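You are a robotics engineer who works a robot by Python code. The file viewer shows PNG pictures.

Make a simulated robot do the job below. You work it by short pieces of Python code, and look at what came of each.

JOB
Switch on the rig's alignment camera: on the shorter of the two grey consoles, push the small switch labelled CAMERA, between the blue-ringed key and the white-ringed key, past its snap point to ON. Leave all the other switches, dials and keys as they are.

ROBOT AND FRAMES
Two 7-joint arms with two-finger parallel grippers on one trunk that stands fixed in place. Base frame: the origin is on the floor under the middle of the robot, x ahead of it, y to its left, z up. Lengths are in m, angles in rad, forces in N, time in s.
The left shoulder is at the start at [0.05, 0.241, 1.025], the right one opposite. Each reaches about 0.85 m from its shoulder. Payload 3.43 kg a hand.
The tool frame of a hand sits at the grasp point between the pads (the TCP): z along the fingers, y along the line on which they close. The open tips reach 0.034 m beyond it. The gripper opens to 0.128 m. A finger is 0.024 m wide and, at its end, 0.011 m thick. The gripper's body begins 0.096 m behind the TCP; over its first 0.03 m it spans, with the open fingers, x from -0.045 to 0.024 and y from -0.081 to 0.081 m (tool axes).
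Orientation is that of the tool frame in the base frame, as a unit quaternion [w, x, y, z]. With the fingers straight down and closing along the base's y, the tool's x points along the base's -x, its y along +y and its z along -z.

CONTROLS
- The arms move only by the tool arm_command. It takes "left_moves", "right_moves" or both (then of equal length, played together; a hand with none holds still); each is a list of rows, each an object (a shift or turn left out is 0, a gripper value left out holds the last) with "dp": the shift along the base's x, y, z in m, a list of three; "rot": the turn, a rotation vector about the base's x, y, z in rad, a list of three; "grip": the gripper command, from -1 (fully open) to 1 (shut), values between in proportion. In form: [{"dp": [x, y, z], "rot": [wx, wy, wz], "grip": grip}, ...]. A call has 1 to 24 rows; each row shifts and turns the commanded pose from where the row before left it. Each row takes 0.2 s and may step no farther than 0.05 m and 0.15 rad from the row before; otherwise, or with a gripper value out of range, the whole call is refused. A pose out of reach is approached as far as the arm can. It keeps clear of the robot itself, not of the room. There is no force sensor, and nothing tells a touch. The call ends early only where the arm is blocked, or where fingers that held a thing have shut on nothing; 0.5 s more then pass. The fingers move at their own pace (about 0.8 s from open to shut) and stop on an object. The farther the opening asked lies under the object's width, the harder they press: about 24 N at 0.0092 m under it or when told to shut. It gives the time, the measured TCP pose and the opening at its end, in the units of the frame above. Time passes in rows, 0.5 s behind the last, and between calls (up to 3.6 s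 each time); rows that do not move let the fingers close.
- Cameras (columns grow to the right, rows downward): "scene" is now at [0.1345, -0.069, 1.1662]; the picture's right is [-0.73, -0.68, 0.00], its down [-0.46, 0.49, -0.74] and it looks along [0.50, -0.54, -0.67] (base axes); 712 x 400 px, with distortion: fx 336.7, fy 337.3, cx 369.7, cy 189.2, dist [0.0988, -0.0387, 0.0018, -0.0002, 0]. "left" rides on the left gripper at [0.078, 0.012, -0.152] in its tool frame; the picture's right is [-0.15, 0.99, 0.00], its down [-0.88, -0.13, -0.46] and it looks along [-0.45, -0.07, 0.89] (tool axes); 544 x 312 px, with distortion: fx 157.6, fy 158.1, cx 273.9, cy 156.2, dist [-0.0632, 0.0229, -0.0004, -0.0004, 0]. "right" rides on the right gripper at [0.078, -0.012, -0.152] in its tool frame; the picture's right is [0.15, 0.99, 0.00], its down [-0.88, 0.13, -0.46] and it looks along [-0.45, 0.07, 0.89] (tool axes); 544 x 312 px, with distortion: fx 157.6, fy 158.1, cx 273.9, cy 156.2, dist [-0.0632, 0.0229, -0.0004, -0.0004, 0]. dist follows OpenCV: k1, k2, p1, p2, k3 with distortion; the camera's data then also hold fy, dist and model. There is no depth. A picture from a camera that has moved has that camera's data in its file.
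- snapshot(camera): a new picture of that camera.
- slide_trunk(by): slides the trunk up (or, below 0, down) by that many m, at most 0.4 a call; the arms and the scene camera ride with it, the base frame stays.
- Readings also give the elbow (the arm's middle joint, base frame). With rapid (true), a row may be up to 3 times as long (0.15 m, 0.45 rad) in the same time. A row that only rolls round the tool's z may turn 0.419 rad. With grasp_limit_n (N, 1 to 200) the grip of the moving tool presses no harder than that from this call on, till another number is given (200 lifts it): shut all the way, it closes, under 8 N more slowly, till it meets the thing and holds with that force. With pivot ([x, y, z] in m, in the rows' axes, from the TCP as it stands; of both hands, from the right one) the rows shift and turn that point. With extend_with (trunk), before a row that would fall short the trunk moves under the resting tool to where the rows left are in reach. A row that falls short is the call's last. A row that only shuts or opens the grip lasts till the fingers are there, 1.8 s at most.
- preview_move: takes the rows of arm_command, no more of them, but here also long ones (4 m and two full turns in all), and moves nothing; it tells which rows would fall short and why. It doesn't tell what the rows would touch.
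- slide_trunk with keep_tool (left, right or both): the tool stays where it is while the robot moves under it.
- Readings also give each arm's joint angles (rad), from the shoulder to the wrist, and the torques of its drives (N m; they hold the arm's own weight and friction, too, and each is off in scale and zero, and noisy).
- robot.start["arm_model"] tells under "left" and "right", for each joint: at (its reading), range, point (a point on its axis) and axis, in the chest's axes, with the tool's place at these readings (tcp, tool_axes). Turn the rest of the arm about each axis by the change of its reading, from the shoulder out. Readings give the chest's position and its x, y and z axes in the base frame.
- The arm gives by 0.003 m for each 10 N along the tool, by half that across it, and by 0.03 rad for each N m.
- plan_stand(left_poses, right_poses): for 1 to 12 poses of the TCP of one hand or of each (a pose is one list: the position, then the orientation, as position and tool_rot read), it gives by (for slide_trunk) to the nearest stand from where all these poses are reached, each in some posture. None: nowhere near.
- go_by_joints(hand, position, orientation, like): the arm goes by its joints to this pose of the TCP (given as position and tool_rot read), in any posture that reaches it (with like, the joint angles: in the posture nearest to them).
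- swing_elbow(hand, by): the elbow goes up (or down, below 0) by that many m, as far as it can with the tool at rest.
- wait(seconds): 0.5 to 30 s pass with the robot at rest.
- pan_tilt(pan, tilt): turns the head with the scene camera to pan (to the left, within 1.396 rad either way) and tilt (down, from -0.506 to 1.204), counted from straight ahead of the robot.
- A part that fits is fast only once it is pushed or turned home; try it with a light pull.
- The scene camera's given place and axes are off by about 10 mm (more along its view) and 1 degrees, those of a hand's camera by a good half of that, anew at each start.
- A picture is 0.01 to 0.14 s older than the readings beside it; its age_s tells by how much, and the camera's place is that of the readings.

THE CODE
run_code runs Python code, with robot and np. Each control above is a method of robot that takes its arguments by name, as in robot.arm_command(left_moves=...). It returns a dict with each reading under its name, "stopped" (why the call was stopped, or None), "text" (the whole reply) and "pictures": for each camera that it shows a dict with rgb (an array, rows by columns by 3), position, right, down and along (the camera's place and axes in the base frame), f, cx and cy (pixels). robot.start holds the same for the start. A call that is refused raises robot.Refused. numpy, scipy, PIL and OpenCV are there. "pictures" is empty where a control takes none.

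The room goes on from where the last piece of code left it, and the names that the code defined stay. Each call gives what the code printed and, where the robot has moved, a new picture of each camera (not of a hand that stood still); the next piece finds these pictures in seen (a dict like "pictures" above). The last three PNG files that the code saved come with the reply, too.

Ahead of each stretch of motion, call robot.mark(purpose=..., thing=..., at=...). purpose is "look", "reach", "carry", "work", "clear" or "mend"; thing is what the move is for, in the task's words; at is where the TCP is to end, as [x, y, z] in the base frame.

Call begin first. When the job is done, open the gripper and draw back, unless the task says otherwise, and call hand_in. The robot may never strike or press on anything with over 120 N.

Request:
begin()

```text
The code runs in /workdir/runs/start0.
time_s: 0.0
left_position: [0.4356, -0.064, 1.0321]
left_tool_rot: [0.0, 0.0, 1.0, -0.001]
left_opening: 0.128
left_joint angles: [2.126, -0.079, -1.557, 1.042, -1.068, 1.812, -1.955]
left_joint torques: [14.66, 4.39, 5.21, -3.17, 0.02, 0.04, 0.15]
left_elbow: [0.3083, 0.195, 1.1886]
right_position: [0.3145, -0.4003, 0.9975]
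right_tool_rot: [0.0, 0.0, 1.0, 0.0]
right_opening: 0.1281
right_joint angles: [0.126, 1.969, 0.326, 1.962, -1.016, 1.808, -2.642]
right_joint torques: [6.39, 8.16, 4.64, -3.24, 0.13, -0.12, 0.1]
right_elbow: [0.0493, -0.523, 1.1505]
trunk travel left (down, up): [-0.196, 0.205]
chest position: [-0.0004, 0.001, 1.0251]
chest axes: [[1.0, 0.0, 0.0], [0.0, 1.0, 0.0], [0.0, 0.0, 1.0]]
head pan, tilt: [-0.819, 0.74]
at 0 s; pictures: scene, right, left
```

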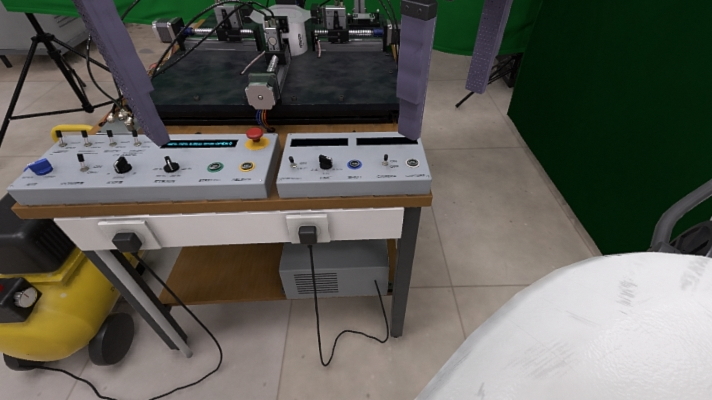

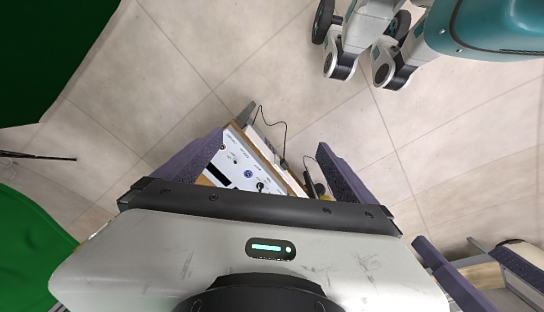

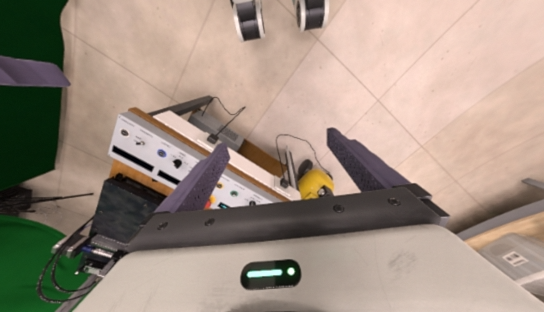

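```python
from PIL import Image
import cv2
S=robot.start
print(S.keys())
P=S['pictures']
for k,v in P.items():
    print(k,{a:(b if a!='rgb' else b.shape) for a,b in v.items()})
def crop(p,box,sc,name):
    im=Image.fromarray(p['rgb']).crop(box)
    im=im.resize((im.width*sc,im.height*sc),Image.BICUBIC); im.save(name)
crop(P['scene'],(270,120,440,210),7,'a.png')
crop(P['right'],(190,110,310,200),9,'b.png')
crop(P['left'],(100,100,220,190),9,'c.png')
print(S['arm_model'])
```

```text
dict_keys(['stopped', 'text', 'time_s', 'left_position', 'left_tool_rot', 'left_opening', 'left_joint angles', 'left_joint torques', 'left_elbow', 'right_position', 'right_tool_rot', 'right_opening', 'right_joint angles', 'right_joint torques', 'right_elbow', 'trunk travel left (down, up)', 'chest position', 'chest axes', 'head pan, tilt', 'pictures', 'arm_model'])
scene {'position': array([ 0.1345, -0.069 ,  1.1662]), 'right': array([-0.7301, -0.6834,  0.    ]), 'down': array([-0.4609,  0.4924, -0.7383]), 'along': array([ 0.5045, -0.5391, -0.6744]), 'f': 336.7, 'cx': 369.7, 'cy': 189.2, 'fy': 337.3, 'dist': array([ 0.0988, -0.0387,  0.0018, -0.0002,  0.    ]), 'model': 'radial', 'age_s': 0.026, 'rgb': (400, 712, 3)}
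right {'position': array([ 0.2379, -0.4118,  1.1494]), 'right': array([-1.474e-01,  9.891e-01, -6.000e-04]), 'down': array([0.8806, 0.1315, 0.4552]), 'along': array([ 0.4503,  0.0666, -0.8904]), 'f': 157.6, 'cx': 273.9, 'cy': 156.2, 'fy': 158.1, 'dist': array([-0.0632,  0.0229, -0.0004, -0.0004,  0.    ]), 'model': 'radial', 'age_s': 0.024, 'rgb': (312, 544, 3)}
left {'position': array([ 0.3586, -0.0534,  1.1842]), 'right': array([ 0.1457,  0.9893, -0.    ]), 'down': array([ 0.8809, -0.1298,  0.4551]), 'along': array([ 0.4502, -0.0664, -0.8905]), 'f': 157.6, 'cx': 273.9, 'cy': 156.2, 'fy': 158.1, 'dist': array([-0.0632,  0.0229, -0.0004, -0.0004,  0.    ]), 'model': 'radial', 'age_s': 0.028, 'rgb': (312, 544, 3)}
{'left': {'at': [2.12546, -0.07871, -1.55753, 1.04161, -1.06797, 1.81148, -1.9539], 'range': [[-1.15192, 2.96706], [-0.40143, 2.56563], [-2.56563, 2.56563], [0.03491, 2.51327], [-2.86234, 2.86234], [-2.00713, 2.00713], [-3.00197, 3.00197]], 'point': [[0.05, 0.1768, 0.0], [0.05, 0.2412, 0.0], [0.1288, 0.2338, 0.0488], [0.3112, 0.1969, 0.1622], [0.3616, 0.1191, 0.1945], [0.4358, -0.0645, 0.2433], [0.4359, -0.0645, 0.1883]], 'axis': [[0.0, -1.0, 0.0], [-0.5266, 0.0, 0.8501], [-0.8475, 0.0786, -0.525], [0.5257, -0.0133, -0.8506], [-0.3641, 0.9002, -0.2391], [0.927, 0.375, 0.0004], [-0.0007, 0.0005, 1.0]], 'slides': [False, False, False, False, False, False, False], 'tcp': [0.436, -0.0646, 0.0073], 'tool_axes': [[-1.0, -0.0013, -0.0007], [-0.0013, 1.0, -0.0005], [0.0007, -0.0005, -1.0]]}, 'right': {'at': [0.12619, 1.96873, 0.32655, 1.9621, -1.01526, 1.80764, -2.64173], 'range': [[-1.15192, 2.96706], [-0.40143, 2.56563], [-2.56563, 2.56563], [0.03491, 2.51327], [-2.86234, 2.86234], [-2.00713, 2.00713], [-3.00197, 3.00197]], 'point': [[0.05, -0.1767, 0.0], [0.05, -0.2411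, 0.0], [0.0455, -0.3269, 0.0357], [0.0529, -0.5244, 0.1274], [0.1408, -0.4958, 0.1602], [0.3147, -0.4006, 0.2081], [0.3147, -0.4006, 0.1531]], 'axis': [[0.0, -1.0, 0.0], [-0.992, 0.0, -0.1259], [-0.0488, -0.9219, 0.3844], [-0.4282, 0.367, 0.8258], [0.8528, 0.4665, 0.2348], [-0.4799, 0.8773, -0.0001], [0.0002, 0.0, -1.0]], 'slides': [False, False, False, False, False, False, False], 'tcp': [0.3148, -0.4006, -0.0279], 'tool_axes': [[-1.0, -0.0007, -0.0002], [-0.0007, 1.0, 0.0], [0.0002, 0.0, -1.0]]}}
at 0 s; pictures: a.png, b.png, c.png
```

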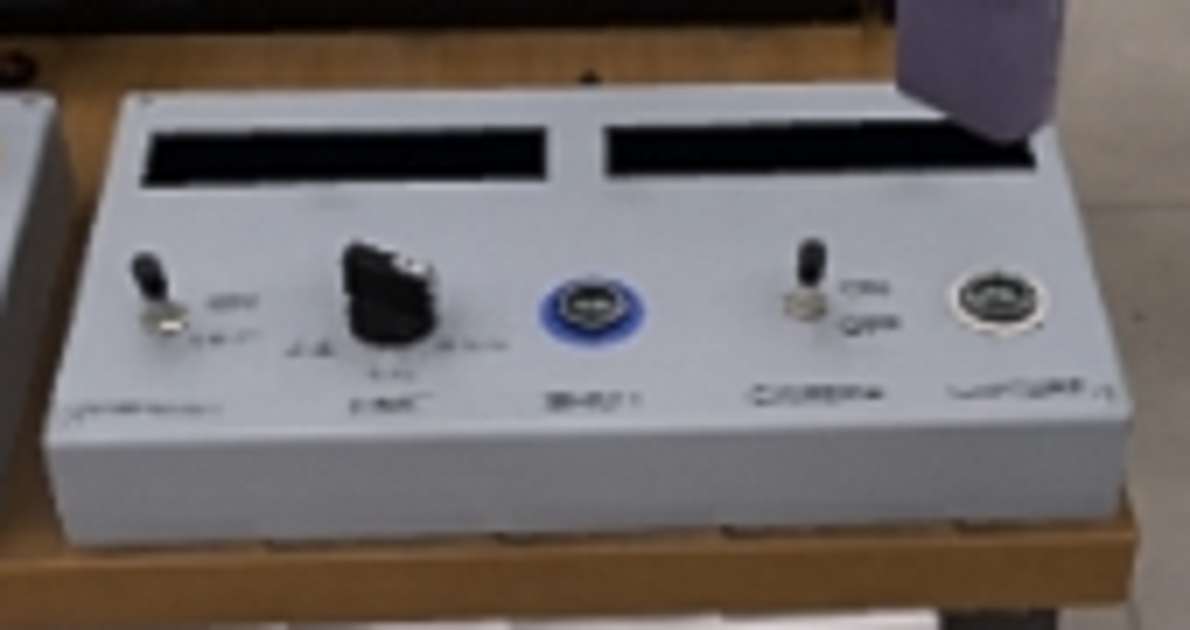

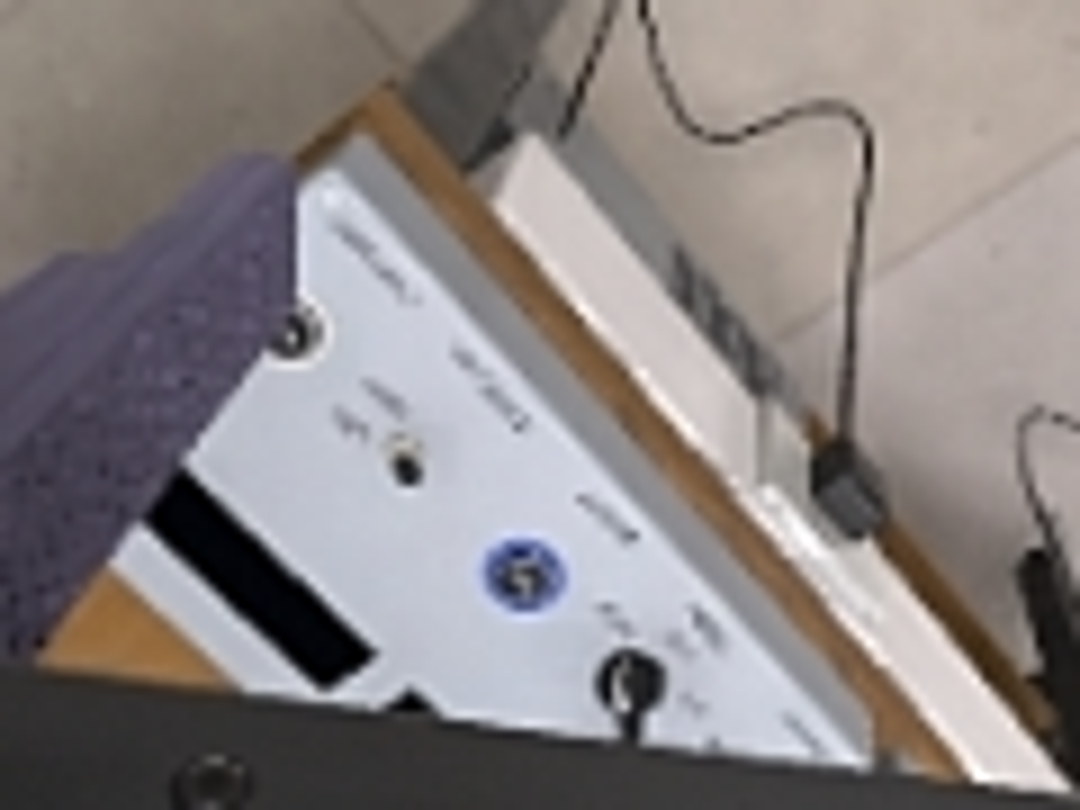

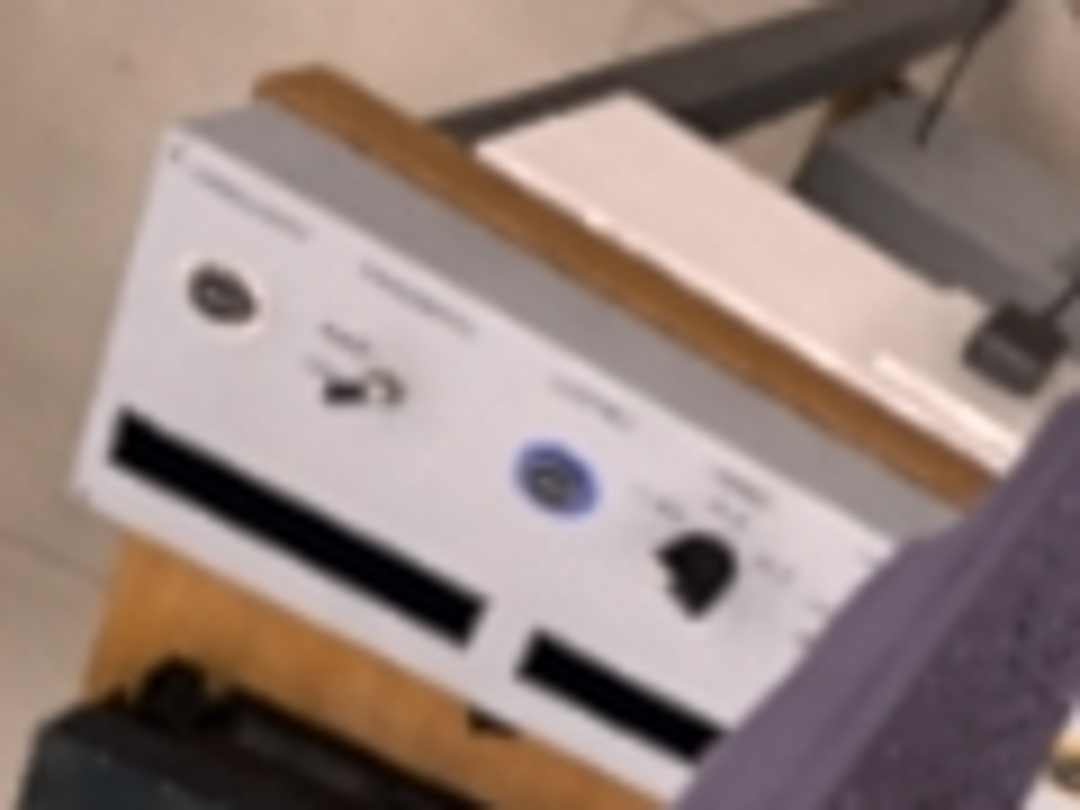

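```python
def ray(p,uv):
    K=np.array([[p['f'],0,p['cx']],[0,p['fy'],p['cy']],[0,0,1]])
    x,y=cv2.undistortPointsIter(np.array([[uv]],float),K,np.array(p['dist']),None,None,(3,100,1e-9))[0,0]
    d=x*np.array(p['right'])+y*np.array(p['down'])+np.array(p['along'])
    return np.array(p['position']),d/np.linalg.norm(d)
def proj(p,X):
    K=np.array([[p['f'],0,p['cx']],[0,p['fy'],p['cy']],[0,0,1]])
    R=np.array([p['right'],p['down'],p['along']])
    Xc=(np.atleast_2d(X)-p['position'])@R.T
    return cv2.projectPoints(Xc,np.zeros(3),np.zeros(3),K,np.array(p['dist']))[0][:,0]
def tri(rs):
    A=sum(np.eye(3)-np.outer(d,d) for o,d in rs); b=sum((np.eye(3)-np.outer(d,d))@o for o,d in rs)
    X=np.linalg.solve(A,b)
    return X,[round(1000*np.linalg.norm(np.cross(X-o,d)),1) for o,d in rs]
def un(box,sc,p): return (box[0]+(p[0]+.5)/sc-.5, box[1]+(p[1]+.5)/sc-.5)
B={'scene':((270,120),7),'right':((190,110),9),'left':((100,100),9)}
obs={'base':{'scene':(805,303),'right':(403,452),'left':(382,388)},
'tip':{'scene':(812,250),'right':(407,470),'left':(334,392)},
'blue':{'scene':(592,311),'right':(524,575),'left':(556,481)},
'white':{'scene':(998,300),'right':(292,335),'left':(223,294)},
'cFR':{'scene':(1130,412),'right':(332,170),'left':(172,130)},
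'd2FR':{'scene':(1036,168),'right':(186,468),'left':(124,405)},
'd2FL':{'scene':(607,178),'right':(375,657),'left':(488,602)},
'd2BL':{'scene':(604,126),'right':(328,692),'left':(468,647)},
'd2BR':{'right':(143,520),'left':(107,460)},
'd1FR':{'scene':(548,181),'right':(410,688),'left':(537,628)},
'd1BR':{'scene':(548,126),'left':(515,673)},
}
O={k:{c:un(*B[c],q) for c,q in v.items()} for k,v in obs.items()}
X0={}
for k,v in O.items():
    X,e=tri([ray(P[c],q) for c,q in v.items()]); X0[k]=X
    print(k,X.round(4),e)
crop(P['scene'],(0,100,290,220),5,'a.png')
crop(P['scene'],(370,145,410,185),24,'b.png')
crop(P['scene'],(380,0,540,160),6,'c.png')
```

```text
base [ 0.4803 -0.4932  0.7365] [np.float64(7.5), np.float64(4.9), np.float64(3.1)]
tip [ 0.4725 -0.4863  0.7621] [np.float64(8.1), np.float64(5.5), np.float64(3.4)]
blue [ 0.5251 -0.4498  0.7336] [np.float64(8.0), np.float64(5.1), np.float64(3.4)]
white [ 0.4395 -0.5293  0.7392] [np.float64(5.7), np.float64(3.5), np.float64(3.7)]
cFR [ 0.3857 -0.5193  0.7339] [np.float64(5.1), np.float64(3.4), np.float64(3.0)]
d2FR [ 0.4632 -0.5557  0.7682] [np.float64(7.0), np.float64(8.9), np.float64(3.2)]
d2FL [ 0.5694 -0.5012  0.7333] [np.float64(8.3), np.float64(5.4), np.float64(3.4)]
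d2BL [ 0.5862 -0.5173  0.7362] [np.float64(9.0), np.float64(5.8), np.float64(3.8)]
d2BR [ 0.481  -0.5633  0.7786] [np.float64(6.0), np.float64(6.0)]
d1FR [ 0.5833 -0.4887  0.7317] [np.float64(8.3), np.float64(5.5), np.float64(3.0)]
d1BR [ 0.5833 -0.4796  0.7604] [np.float64(0.9), np.float64(0.9)]
at 0 s; pictures: a.png, b.png, c.png
```

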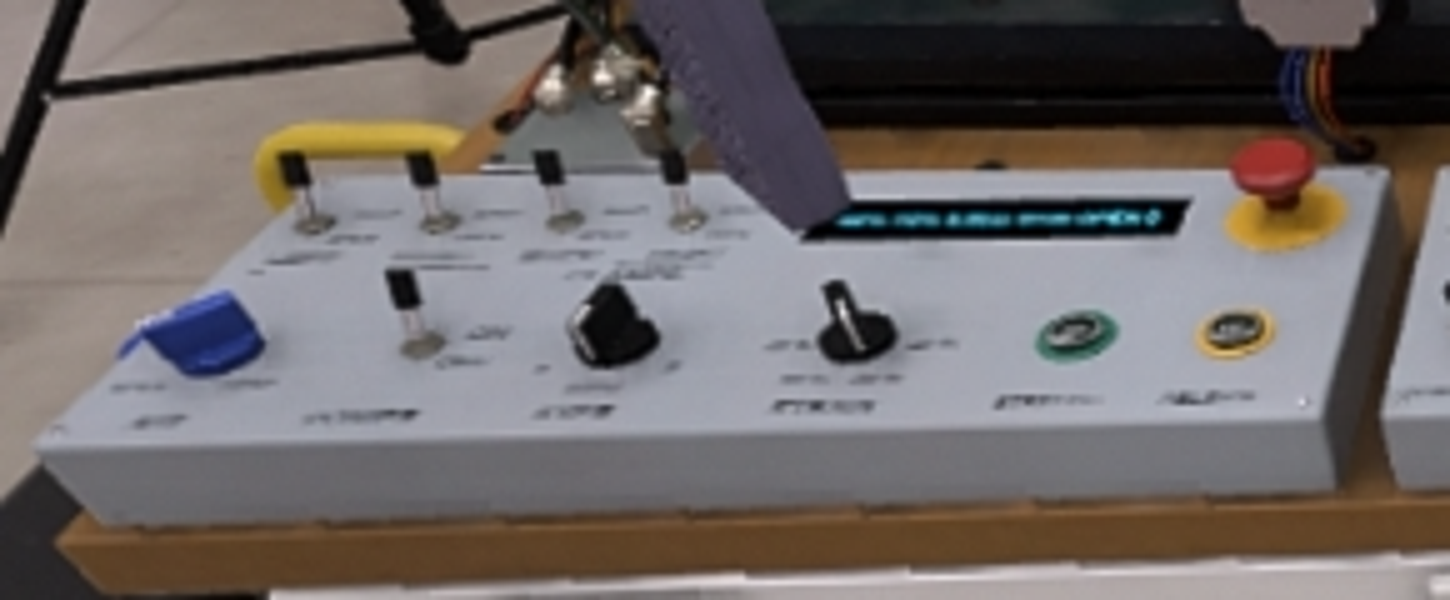

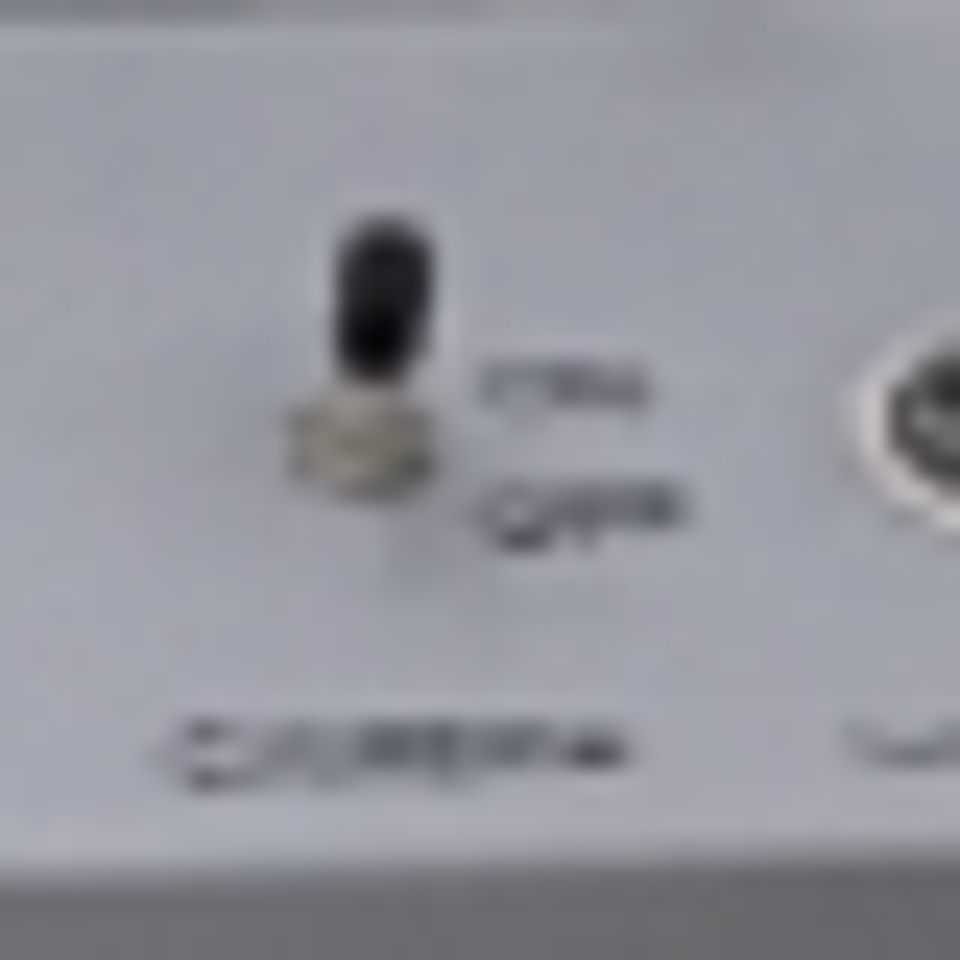

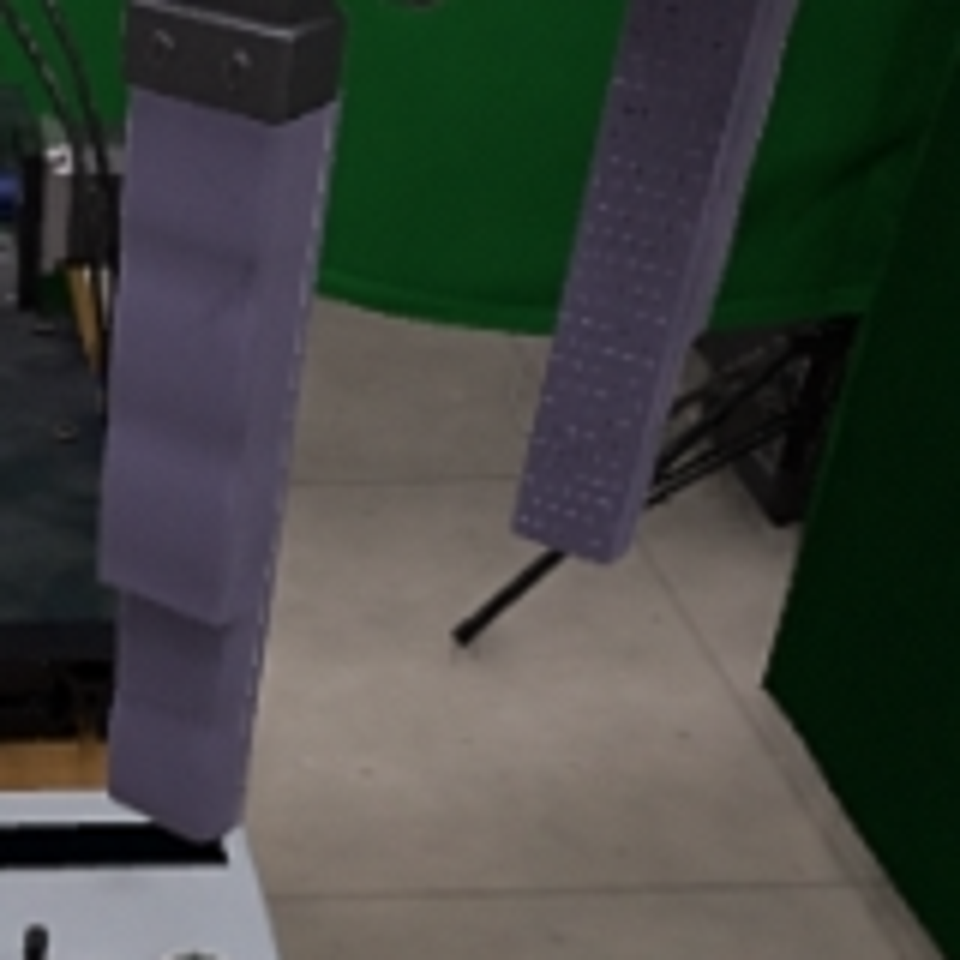

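```python
from scipy.spatial.transform import Rotation as Rot
d=np.array([0.68,-0.733,0]); d/=np.linalg.norm(d); u=np.array([-d[1],d[0],0])
p0=np.array(S['right_position'])
tgt=X0['base']-0.04*d+[0,0,0.052]
print(tgt)
for a in (43,-47,-137):
    try:
        n=8
        r=robot.preview_move(right_moves=[{'dp':((tgt-p0)/n).tolist(),'rot':[0,0,np.radians(a)/n]}]*n+[{'dp':(0.035*d).tolist()}])
        print(a,r['text'])
    except robot.Refused as e: print(a,e)
```

```text
[ 0.45307448 -0.46383038  0.78848349]
43 right hand would fall short: row 4, 5, 6, 7, 8, 9 (row 4: joint 7 at its end (1 is at the shoulder); short by 0.016 m and 0.052 rad; another posture of the arm reaches the last pose; with extend_with the robot looks for a place from which the rows are in reach)
-47 every row is in reach
-137 every row is in reach
at 0 s; pictures: scene
```

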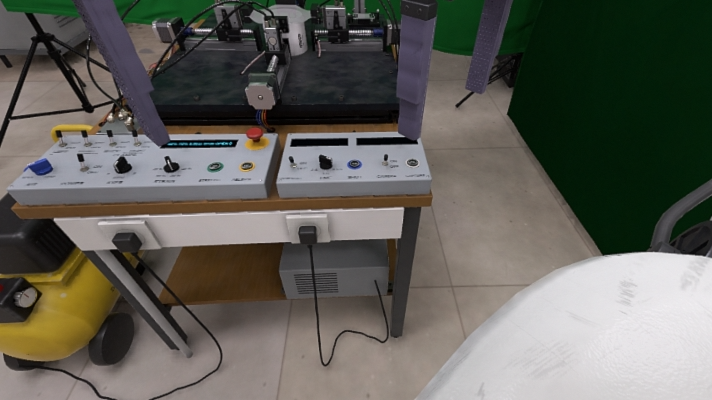

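```python
def rows(dp,rot,n,g0=None,g1=None):
    t=np.linspace(0,1,n+1); s=t*t*(3-2*t); out=[]
    for i in range(n):
        w=s[i+1]-s[i]
        r={'dp':(np.array(dp)*w).tolist(),'rot':(np.array(rot)*w).tolist()}
        if g1 is not None: r['grip']=float(g0+(g1-g0)*t[i+1])
        out.append(r)
    return out
def avg(cam,n=6):
    ps=[robot.snapshot(camera=cam)['pictures'][cam] for _ in range(n)]
    p=dict(ps[-1]); p['rgb']=np.mean([q['rgb'].astype(float) for q in ps],0).round().astype(np.uint8); return p
P0={c:avg(c,3) for c in ('scene','right','left')}
w1=X0['base']-0.05*d+[0,0,0.105]
robot.mark(purpose='reach',thing='CAMERA switch',at=w1.tolist())
r1=robot.arm_command(right_moves=rows(w1-p0,[0,0,np.radians(-47)],10,-1,0.2))
print(r1['text'])
P1={c:avg(c,3) for c in ('scene','right','left')}
crop(P1['right'],(170,80,370,220),6,'a.png')
crop(P1['scene'],(300,70,460,210),6,'b.png')
crop(P1['left'],(60,90,200,200),8,'c.png')
```

```text
time_s: 2.4
left_position: [0.4357, -0.064, 1.0321]
left_tool_rot: [0.001, 0.0, 1.0, -0.001]
left_opening: 0.128
left_joint angles: [2.126, -0.079, -1.557, 1.042, -1.068, 1.812, -1.953]
left_joint torques: [14.29, 4.09, 4.99, -3.34, 0.04, 0.1, 0.16]
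left_elbow: [0.3083, 0.195, 1.1886]
right_position: [0.4463, -0.4576, 0.8403]
right_tool_rot: [-0.003, 0.399, 0.917, 0.002]
right_opening: 0.0513
right_joint angles: [-0.572, 2.147, 0.312, 1.592, -1.072, 1.258, -2.128]
right_joint torques: [11.84, 6.69, 4.66, -2.67, 0.06, -0.19, 0.04]
right_elbow: [0.1613, -0.4963, 1.1622]
right joints allow a turn about the tool's z of: [5.411, -0.873]
trunk travel left (down, up): [-0.196, 0.205]
chest position: [-0.0003, 0.001, 1.0251]
chest axes: [[1.0, 0.0, -0.0002], [0.0, 1.0, 0.0], [0.0002, 0.0, 1.0]]
head pan, tilt: [-0.819, 0.74]
at 2 s; pictures: scene, right, a.png, b.png, c.png
```

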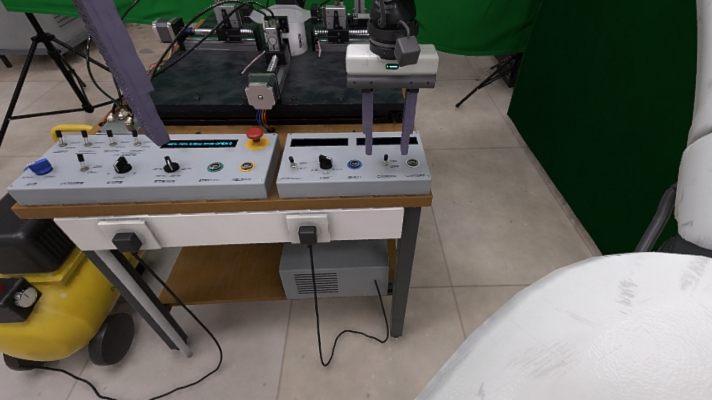

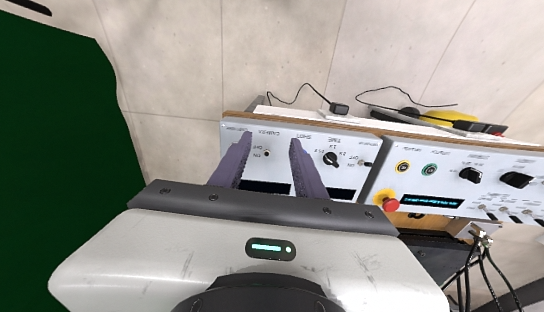

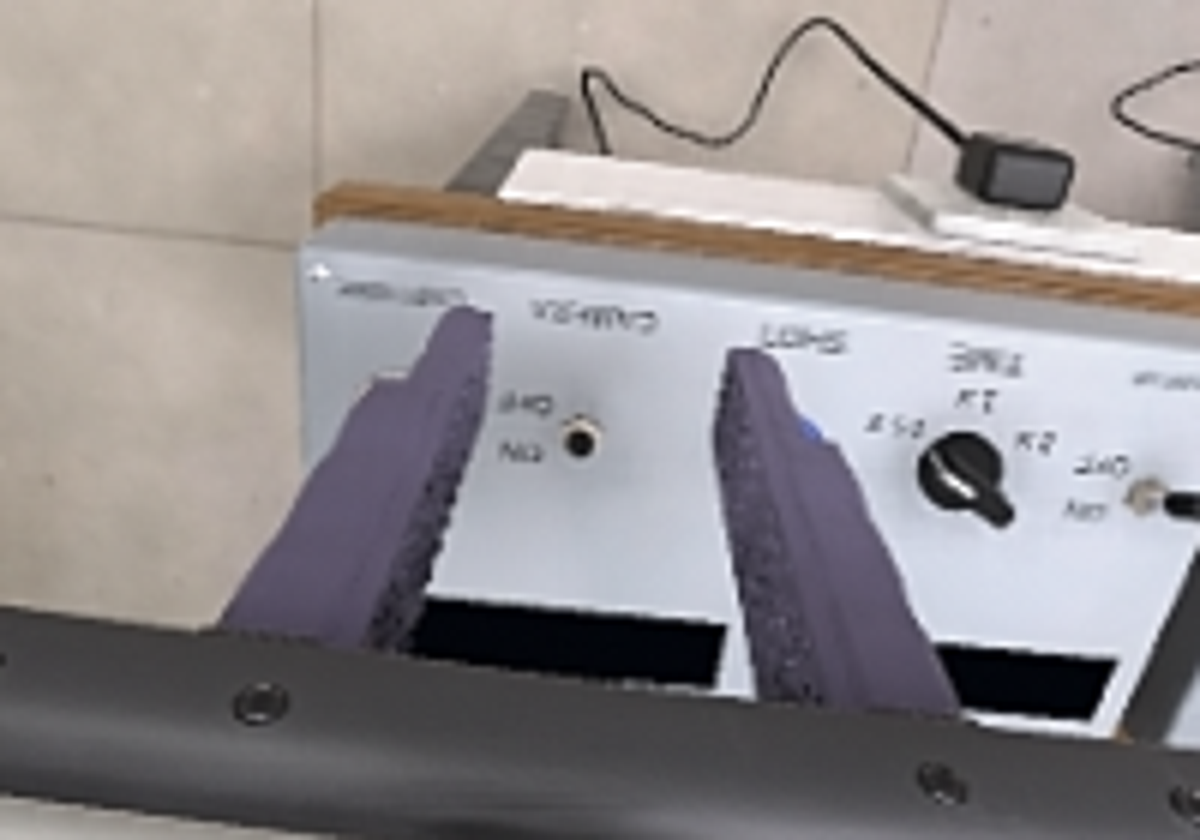

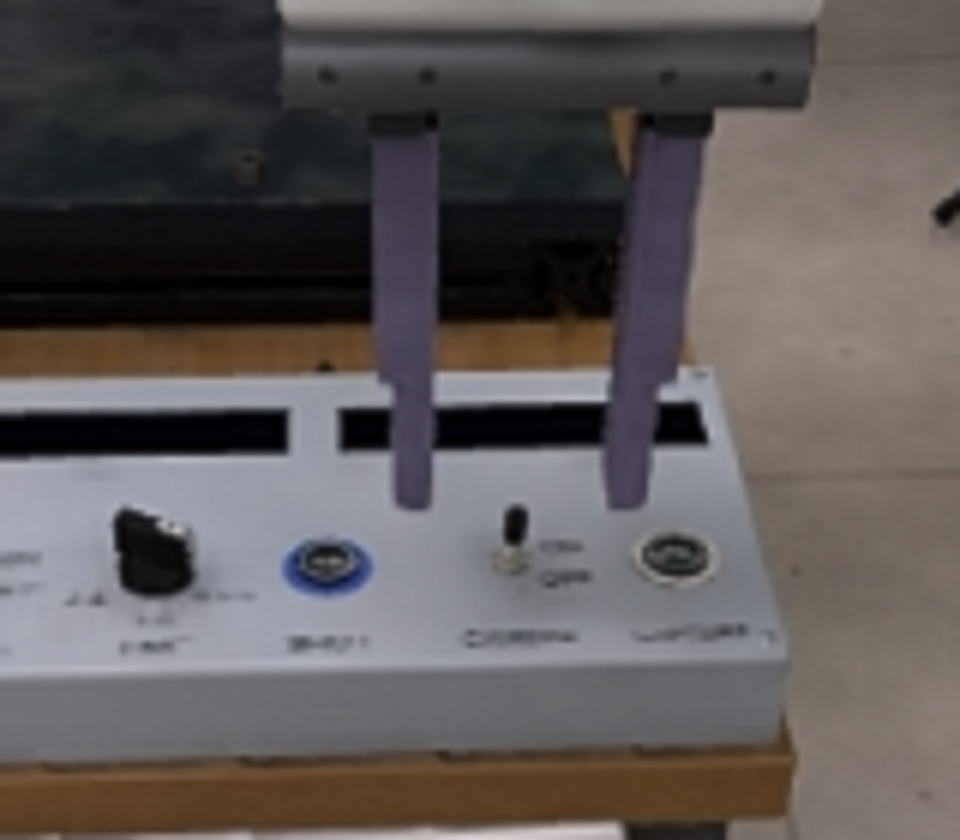

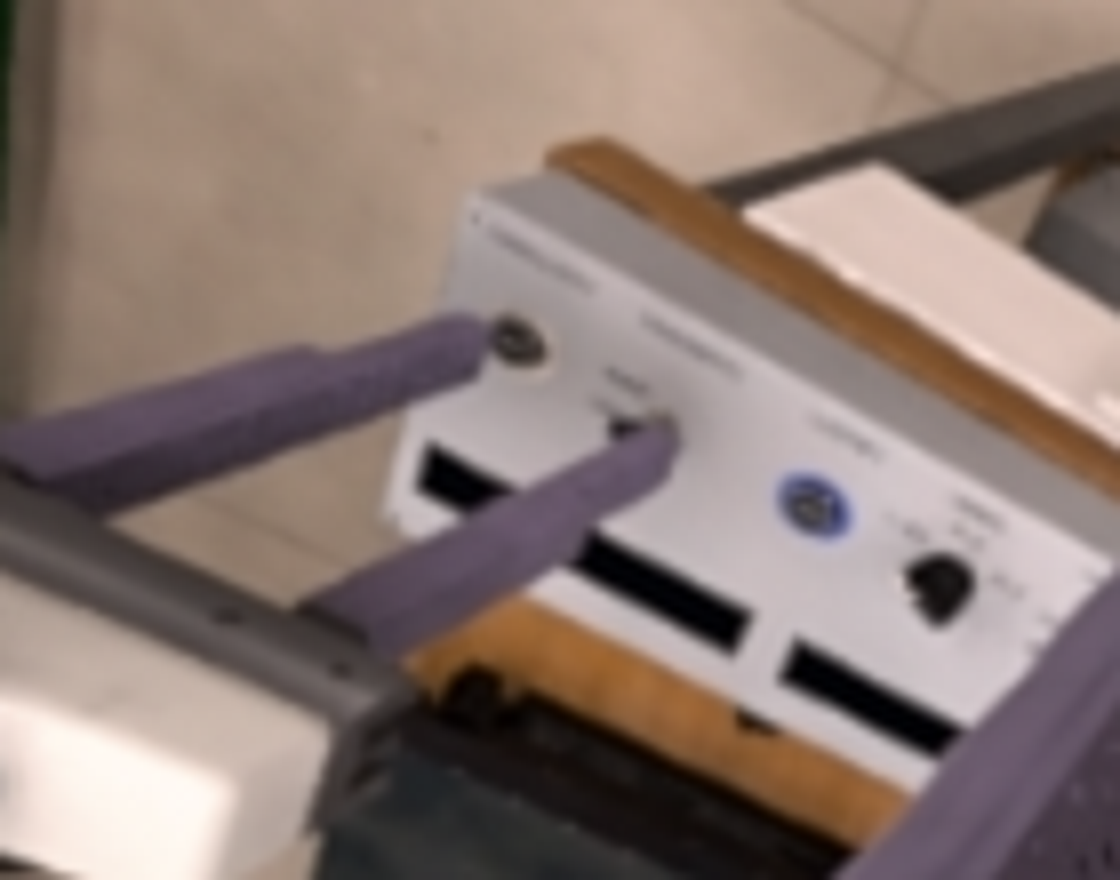

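```python
from PIL import ImageDraw
def Rq(q): return Rot.from_quat([q[1],q[2],q[3],q[0]]).as_matrix()
def tipcorners(r,h='right'):
    o=r[h+'_opening']/2; R=Rq(r[h+'_tool_rot']); p=np.array(r[h+'_position'])
    return np.array([p+R@[x,s*(o+t),0.034] for s in(-1,1) for t in (0,0.011) for x in(0.012,-0.012)])
def cropm(p,box,sc,name,pts=None):
    im=Image.fromarray(p['rgb']).crop(box)
    im=im.resize((im.width*sc,im.height*sc),Image.BICUBIC)
    if pts is not None:
        D=ImageDraw.Draw(im)
        for q in proj(p,pts):
            x=(q[0]-box[0]+.5)*sc-.5;y=(q[1]-box[1]+.5)*sc-.5
            D.ellipse([x-2,y-2,x+2,y+2],fill=(255,0,0))
    im.save(name)
cropm(P1['right'],(210,110,320,205),11,'a.png',tipcorners(r1))
cropm(P0['right'],(195,110,345,200),9,'b.png',tipcorners(S))
cropm(P1['scene'],(340,120,440,205),12,'c.png',tipcorners(r1))
```

```text
at 2 s; pictures: a.png, b.png, c.png
```

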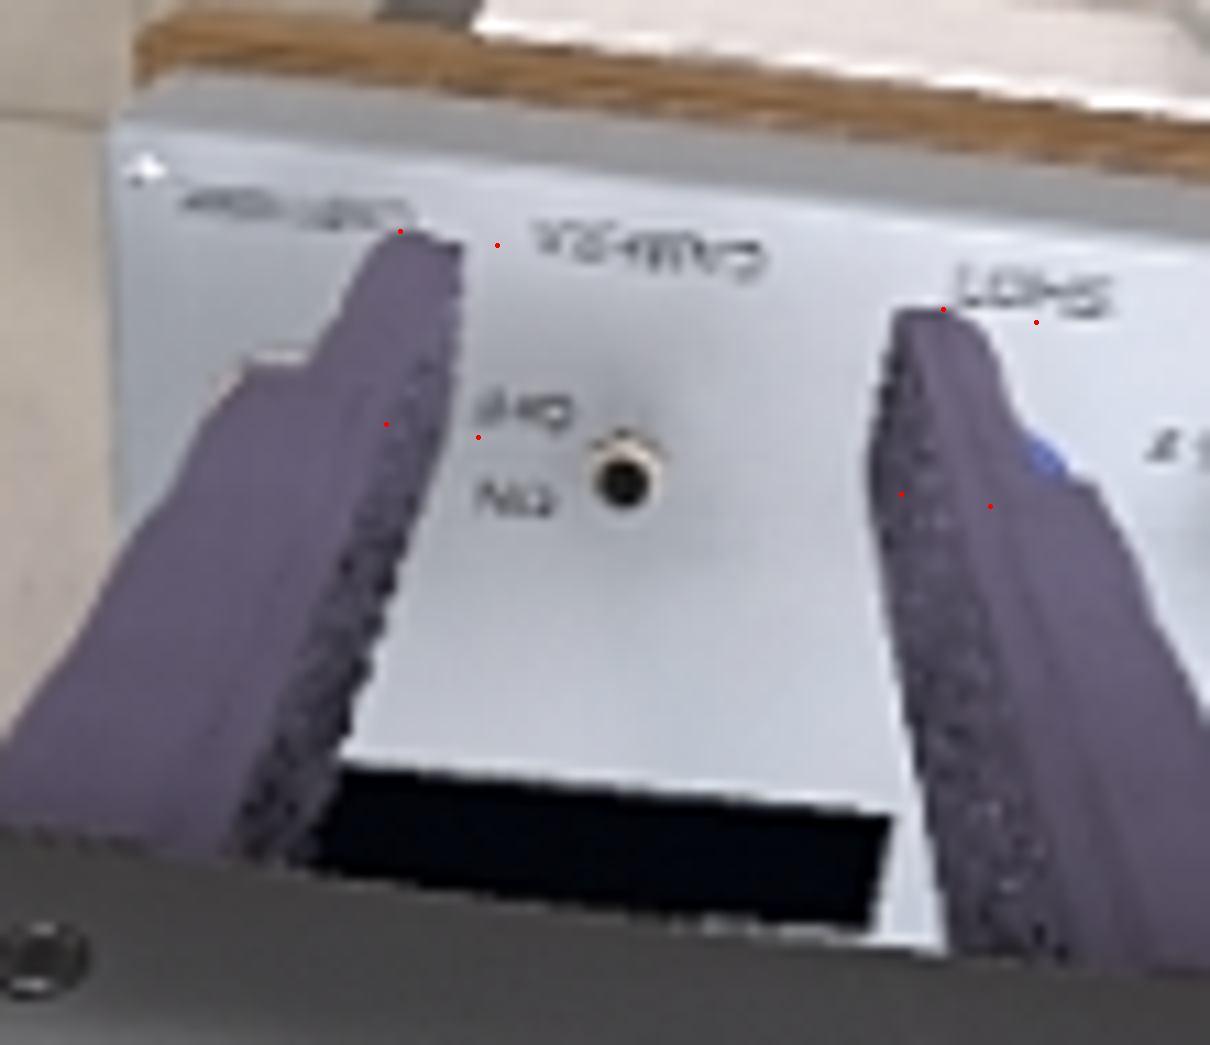

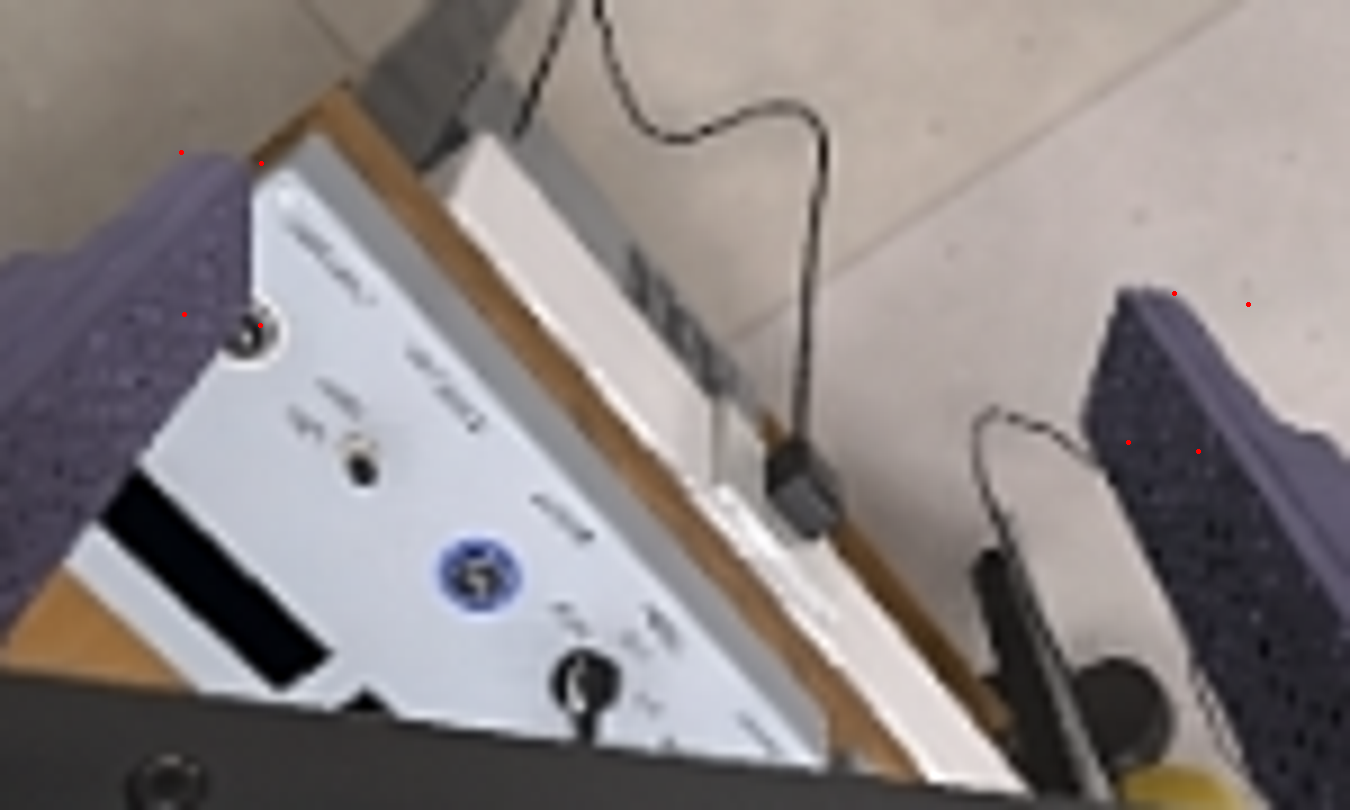

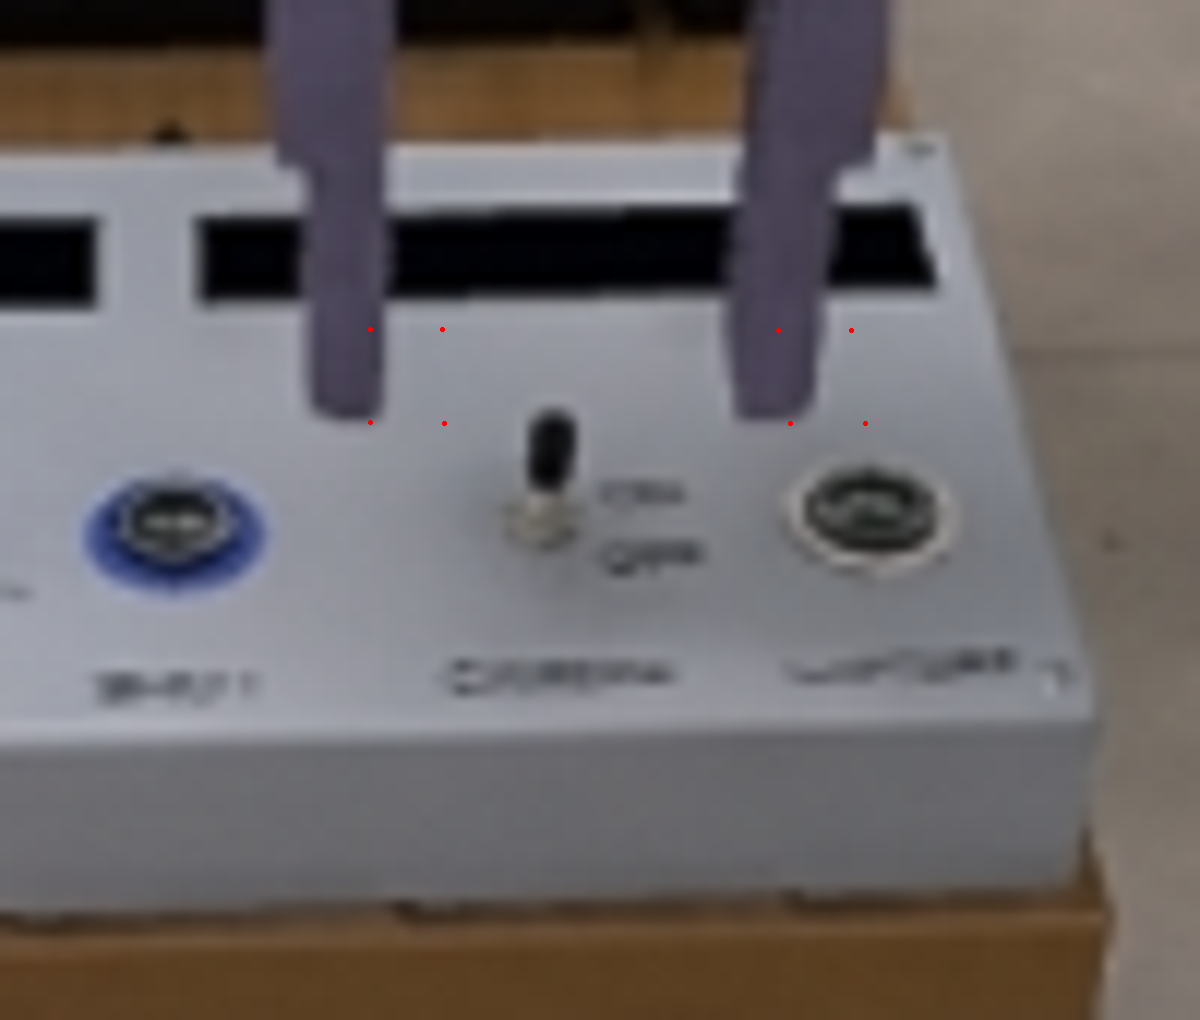

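```python
from scipy.optimize import least_squares
V={'r0':(P0['right'],'right',S),'r1':(P1['right'],'right',r1),'s0':(P0['scene'],'scene',S),'s1':(P1['scene'],'scene',r1),'l0':(P0['left'],'left',S),'l1':(P1['left'],'left',r1)}
OB=[];FO=[]
def add(v,box,sc,dd,sig=0.4):
    for k,q in dd.items():
        (FO if isinstance(k,tuple) else OB).append((v,k,np.array(un(box,sc,q)),sig*(1.5 if isinstance(k,tuple) else 1)))
add('r1',(210,110),11,{(-1,1):(464,243),(-1,-1):(450,420),(1,1):(897,308),(1,-1):(866,470),'base':(626,461),'tip':(623,484),'cFR':(110,120),'d2FL':(893,816),'d2BL':(872,937)})
add('r1',(170,80),6,{'d1FL':(1118,661),'d1BL':(1090,720),'base2':(1146,495)})
add('r0',(195,110),9,{(-1,1):(250,162),(-1,-1):(252,308),(1,1):(1120,290),(1,-1):(1083,420),'base':(358,453),'tip':(362,469),'blue':(479,575),'white':(247,335),'cFR':(287,168),'d2FL':(331,657),'d2BL':(283,692),'d1FR':(365,688)})
add('s1',(340,120),12,{(1,1):(381,421),(-1,1):(737,421),(-1,-1):(724,335),'base':(541,520),'tip':(554,432),'blue':(175,535),'white':(872,517),'cFR':(1097,716),'cBR':(945,132),'d2FL':(199,303),'d2BL':(197,217),'d2FR':(938,290),'d2BR':(914,204),'d1FR':(98,307),'d1BR':(100,217)})
add('s0',(380,0),6,{(-1,-1):(512,530),(-1,1):(612,565)})
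add('s0',(270,120),7,{'d1FL':(140,188),'d1BL':(150,133),'base2':(165,318)})
add('l0',(100,100),9,{'base':(382,388),'tip':(334,392),'blue':(556,481),'white':(223,294),'cFR':(170,128),'cBR':(68,495),'d2FR':(124,405),'d2BR':(107,460),'d2FL':(488,602),'d2BL':(468,647),'d1FR':(537,628),'d1BR':(515,673)})
add('l1',(60,90),8,{(-1,1):(490,325),(-1,-1):(478,375)})
def corr(p,c):
    q=dict(p); R=np.array([p['right'],p['down'],p['along']]).T
    q['position']=p['position']+R@c[:3]; R2=R@Rot.from_rotvec(c[3:]).as_matrix()
    q['right'],q['down'],q['along']=R2.T; return q
cams=['right','scene','left']
flat=['blue','white','cFR','cBR','d2FL','d2BL','d2FR','d2BR','d1FR','d1BR','d1FL','d1BL']
def solve():
    names=sorted({k for v,k,q,s in OB})
    def unpack(x): return {c:x[6*i:6*i+6] for i,c in enumerate(cams)},x[18],x[19],dict(zip(names,x[20:].reshape(-1,3)))
    def res(x):
        C,w,zp,X=unpack(x); PV={v:corr(p,C[c]) for v,(p,c,r) in V.items()}; out=[]
        for v,k,q,s in OB: out+=list((proj(PV[v],X[k])[0]-q)/s)
        for v,(sy,sx),q,s in FO:
            r=V[v][2]; Y=np.array(r['right_position'])+Rq(r['right_tool_rot'])@[sx*w,sy*r['right_opening']/2,0.034]
            out+=list((proj(PV[v],Y)[0]-q)/s)
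        for c in cams:
            f=1 if c=='scene' else .6
            out+=list(C[c][:3]/(np.array([.007,.007,.012])*f))+list(C[c][3:]/(0.012*f))
        out.append((w-0.011)/0.001)
        out+=[(X[k][2]-zp)/0.0008 for k in flat]
        return np.array(out)
    x0=np.r_[np.zeros(18),0.011,0.735,np.concatenate([tri([ray(V[v][0],q) for v,k,q,s in OB if k==n])[0] for n in names])]
    so=least_squares(res,x0,x_scale=0.001); C,w,zp,X=unpack(so.x)
    sd=np.sqrt(np.diag(np.linalg.inv(so.jac.T@so.jac))); SD=unpack(sd)[3]
    print('rms',np.sqrt(np.mean(so.fun**2)),'max',abs(so.fun).max(),'w',w,'zp',zp,sd[19])
    for c in cams: print(c,C[c].round(4))
    for n in names: print(n,X[n].round(4),'d,u',(1000*np.array([(X[n]-X['base'])@d,(X[n]-X['base'])@u])).round(1),(SD[n]*1000).round(1))
    return C,w,zp,X
C,w,zp,X=solve()
```

```text
rms 0.49716928460825865 max 1.5372221839016476 w 0.011250479173817163 zp 0.7399968250901479 0.0014818558820209131
right [ 0.0047  0.0022 -0.0093 -0.0006 -0.0003 -0.0022]
scene [ 0.0025 -0.0082  0.0066 -0.0119  0.0105  0.0027]
left [-0.0014  0.0015 -0.0015 -0.0003 -0.0037 -0.0009]
base [ 0.4751 -0.4914  0.7434] d,u [0. 0.] [0.9 1.1 1.8]
base2 [ 0.6055 -0.3635  0.7418] d,u [ -5.1 182.6] [1.9 0.9 2. ]
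blue [ 0.5203 -0.4493  0.7401] d,u [-0.1 61.8] [1.3 1.2 1.6]
cBR [ 0.4987 -0.6359  0.74  ] d,u [122. -81.] [1.5 2.3 1.7]
cFR [ 0.3814 -0.5179  0.7396] d,u [-44.3 -86.8] [0.6 1.  1.5]
d1BL [ 0.684  -0.4194  0.7398] d,u [ 89.3 202.1] [2.1 1.2 1.6]
d1BR [ 0.5959 -0.5064  0.74  ] d,u [93.2 78.4] [1.7 1.7 1.7]
d1FL [ 0.6639 -0.3994  0.7398] d,u [ 61. 201.] [1.9 1.1 1.6]
d1FR [ 0.5769 -0.487   0.7398] d,u [66.1 77.6] [1.5 1.4 1.6]
d2BL [ 0.5831 -0.519   0.7401] d,u [93.7 60.4] [1.4 1.3 1.6]
d2BR [ 0.4882 -0.6125  0.7401] d,u [ 97.7 -72.8] [1.4 2.1 1.7]
d2FL [ 0.5636 -0.4999  0.74  ] d,u [66.4 59.1] [1.3 1.2 1.6]
d2FR [ 0.469  -0.5934  0.7399] d,u [ 70.6 -73.9] [1.3 2.  1.7]
tip [ 0.4688 -0.4858  0.7676] d,u [-8.4 -0.8] [0.8 1.  1.6]
white [ 0.4373 -0.5317  0.7407] d,u [  3.8 -55.1] [1.  1.4 1.6]
at 2 s; pictures: none, as the robot has not moved
```

```python
u=X['base2']-X['white']; u[2]=0; u/=np.linalg.norm(u); d=np.array([u[1],-u[0],0]); print(d)
b=X['base'].copy()
w2=b-0.031*d; w2[2]=0.7935
p=np.array(r1['right_position'])
yaw=np.arctan2(d[1],d[0])-np.radians(-47)
rs=rows(w2-p,[0,0,yaw],5)
for r_,g in zip(rs,(0.5,0.8,1,1,1)): r_['grip']=g
robot.mark(purpose='reach',thing='CAMERA switch',at=w2.tolist())
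r2=robot.arm_command(right_moves=rs)
print(w2,r2['stopped'],r2['right_position'],r2['right_tool_rot'],r2['right_opening'],r2['right_joint torques'],r2['chest position'])
P2={c:avg(c,3) for c in ('scene','right','left')}
pts=np.vstack([tipcorners(r2),X['base'],X['tip']])
cropm(corr(P2['right'],C['right']),(190,110,360,215),7,'a.png',pts)
cropm(corr(P2['scene'],C['scene']),(340,120,440,205),10,'b.png',pts)
cropm(corr(P2['left'],C['left']),(100,110,180,175),14,'c.png',pts)
```

```text
[ 0.70727789 -0.70693563  0.        ]
[ 0.45318683 -0.469486    0.7935    ] None [0.452, -0.4683, 0.7945] [-0.001, 0.384, 0.923, 0.0] 0.0 [12.47, 6.44, 4.59, -2.69, 0.07, -0.18, 0.15] [-0.0004, 0.001, 1.0251]
at 4 s; pictures: scene, right, a.png, b.png, c.png
```

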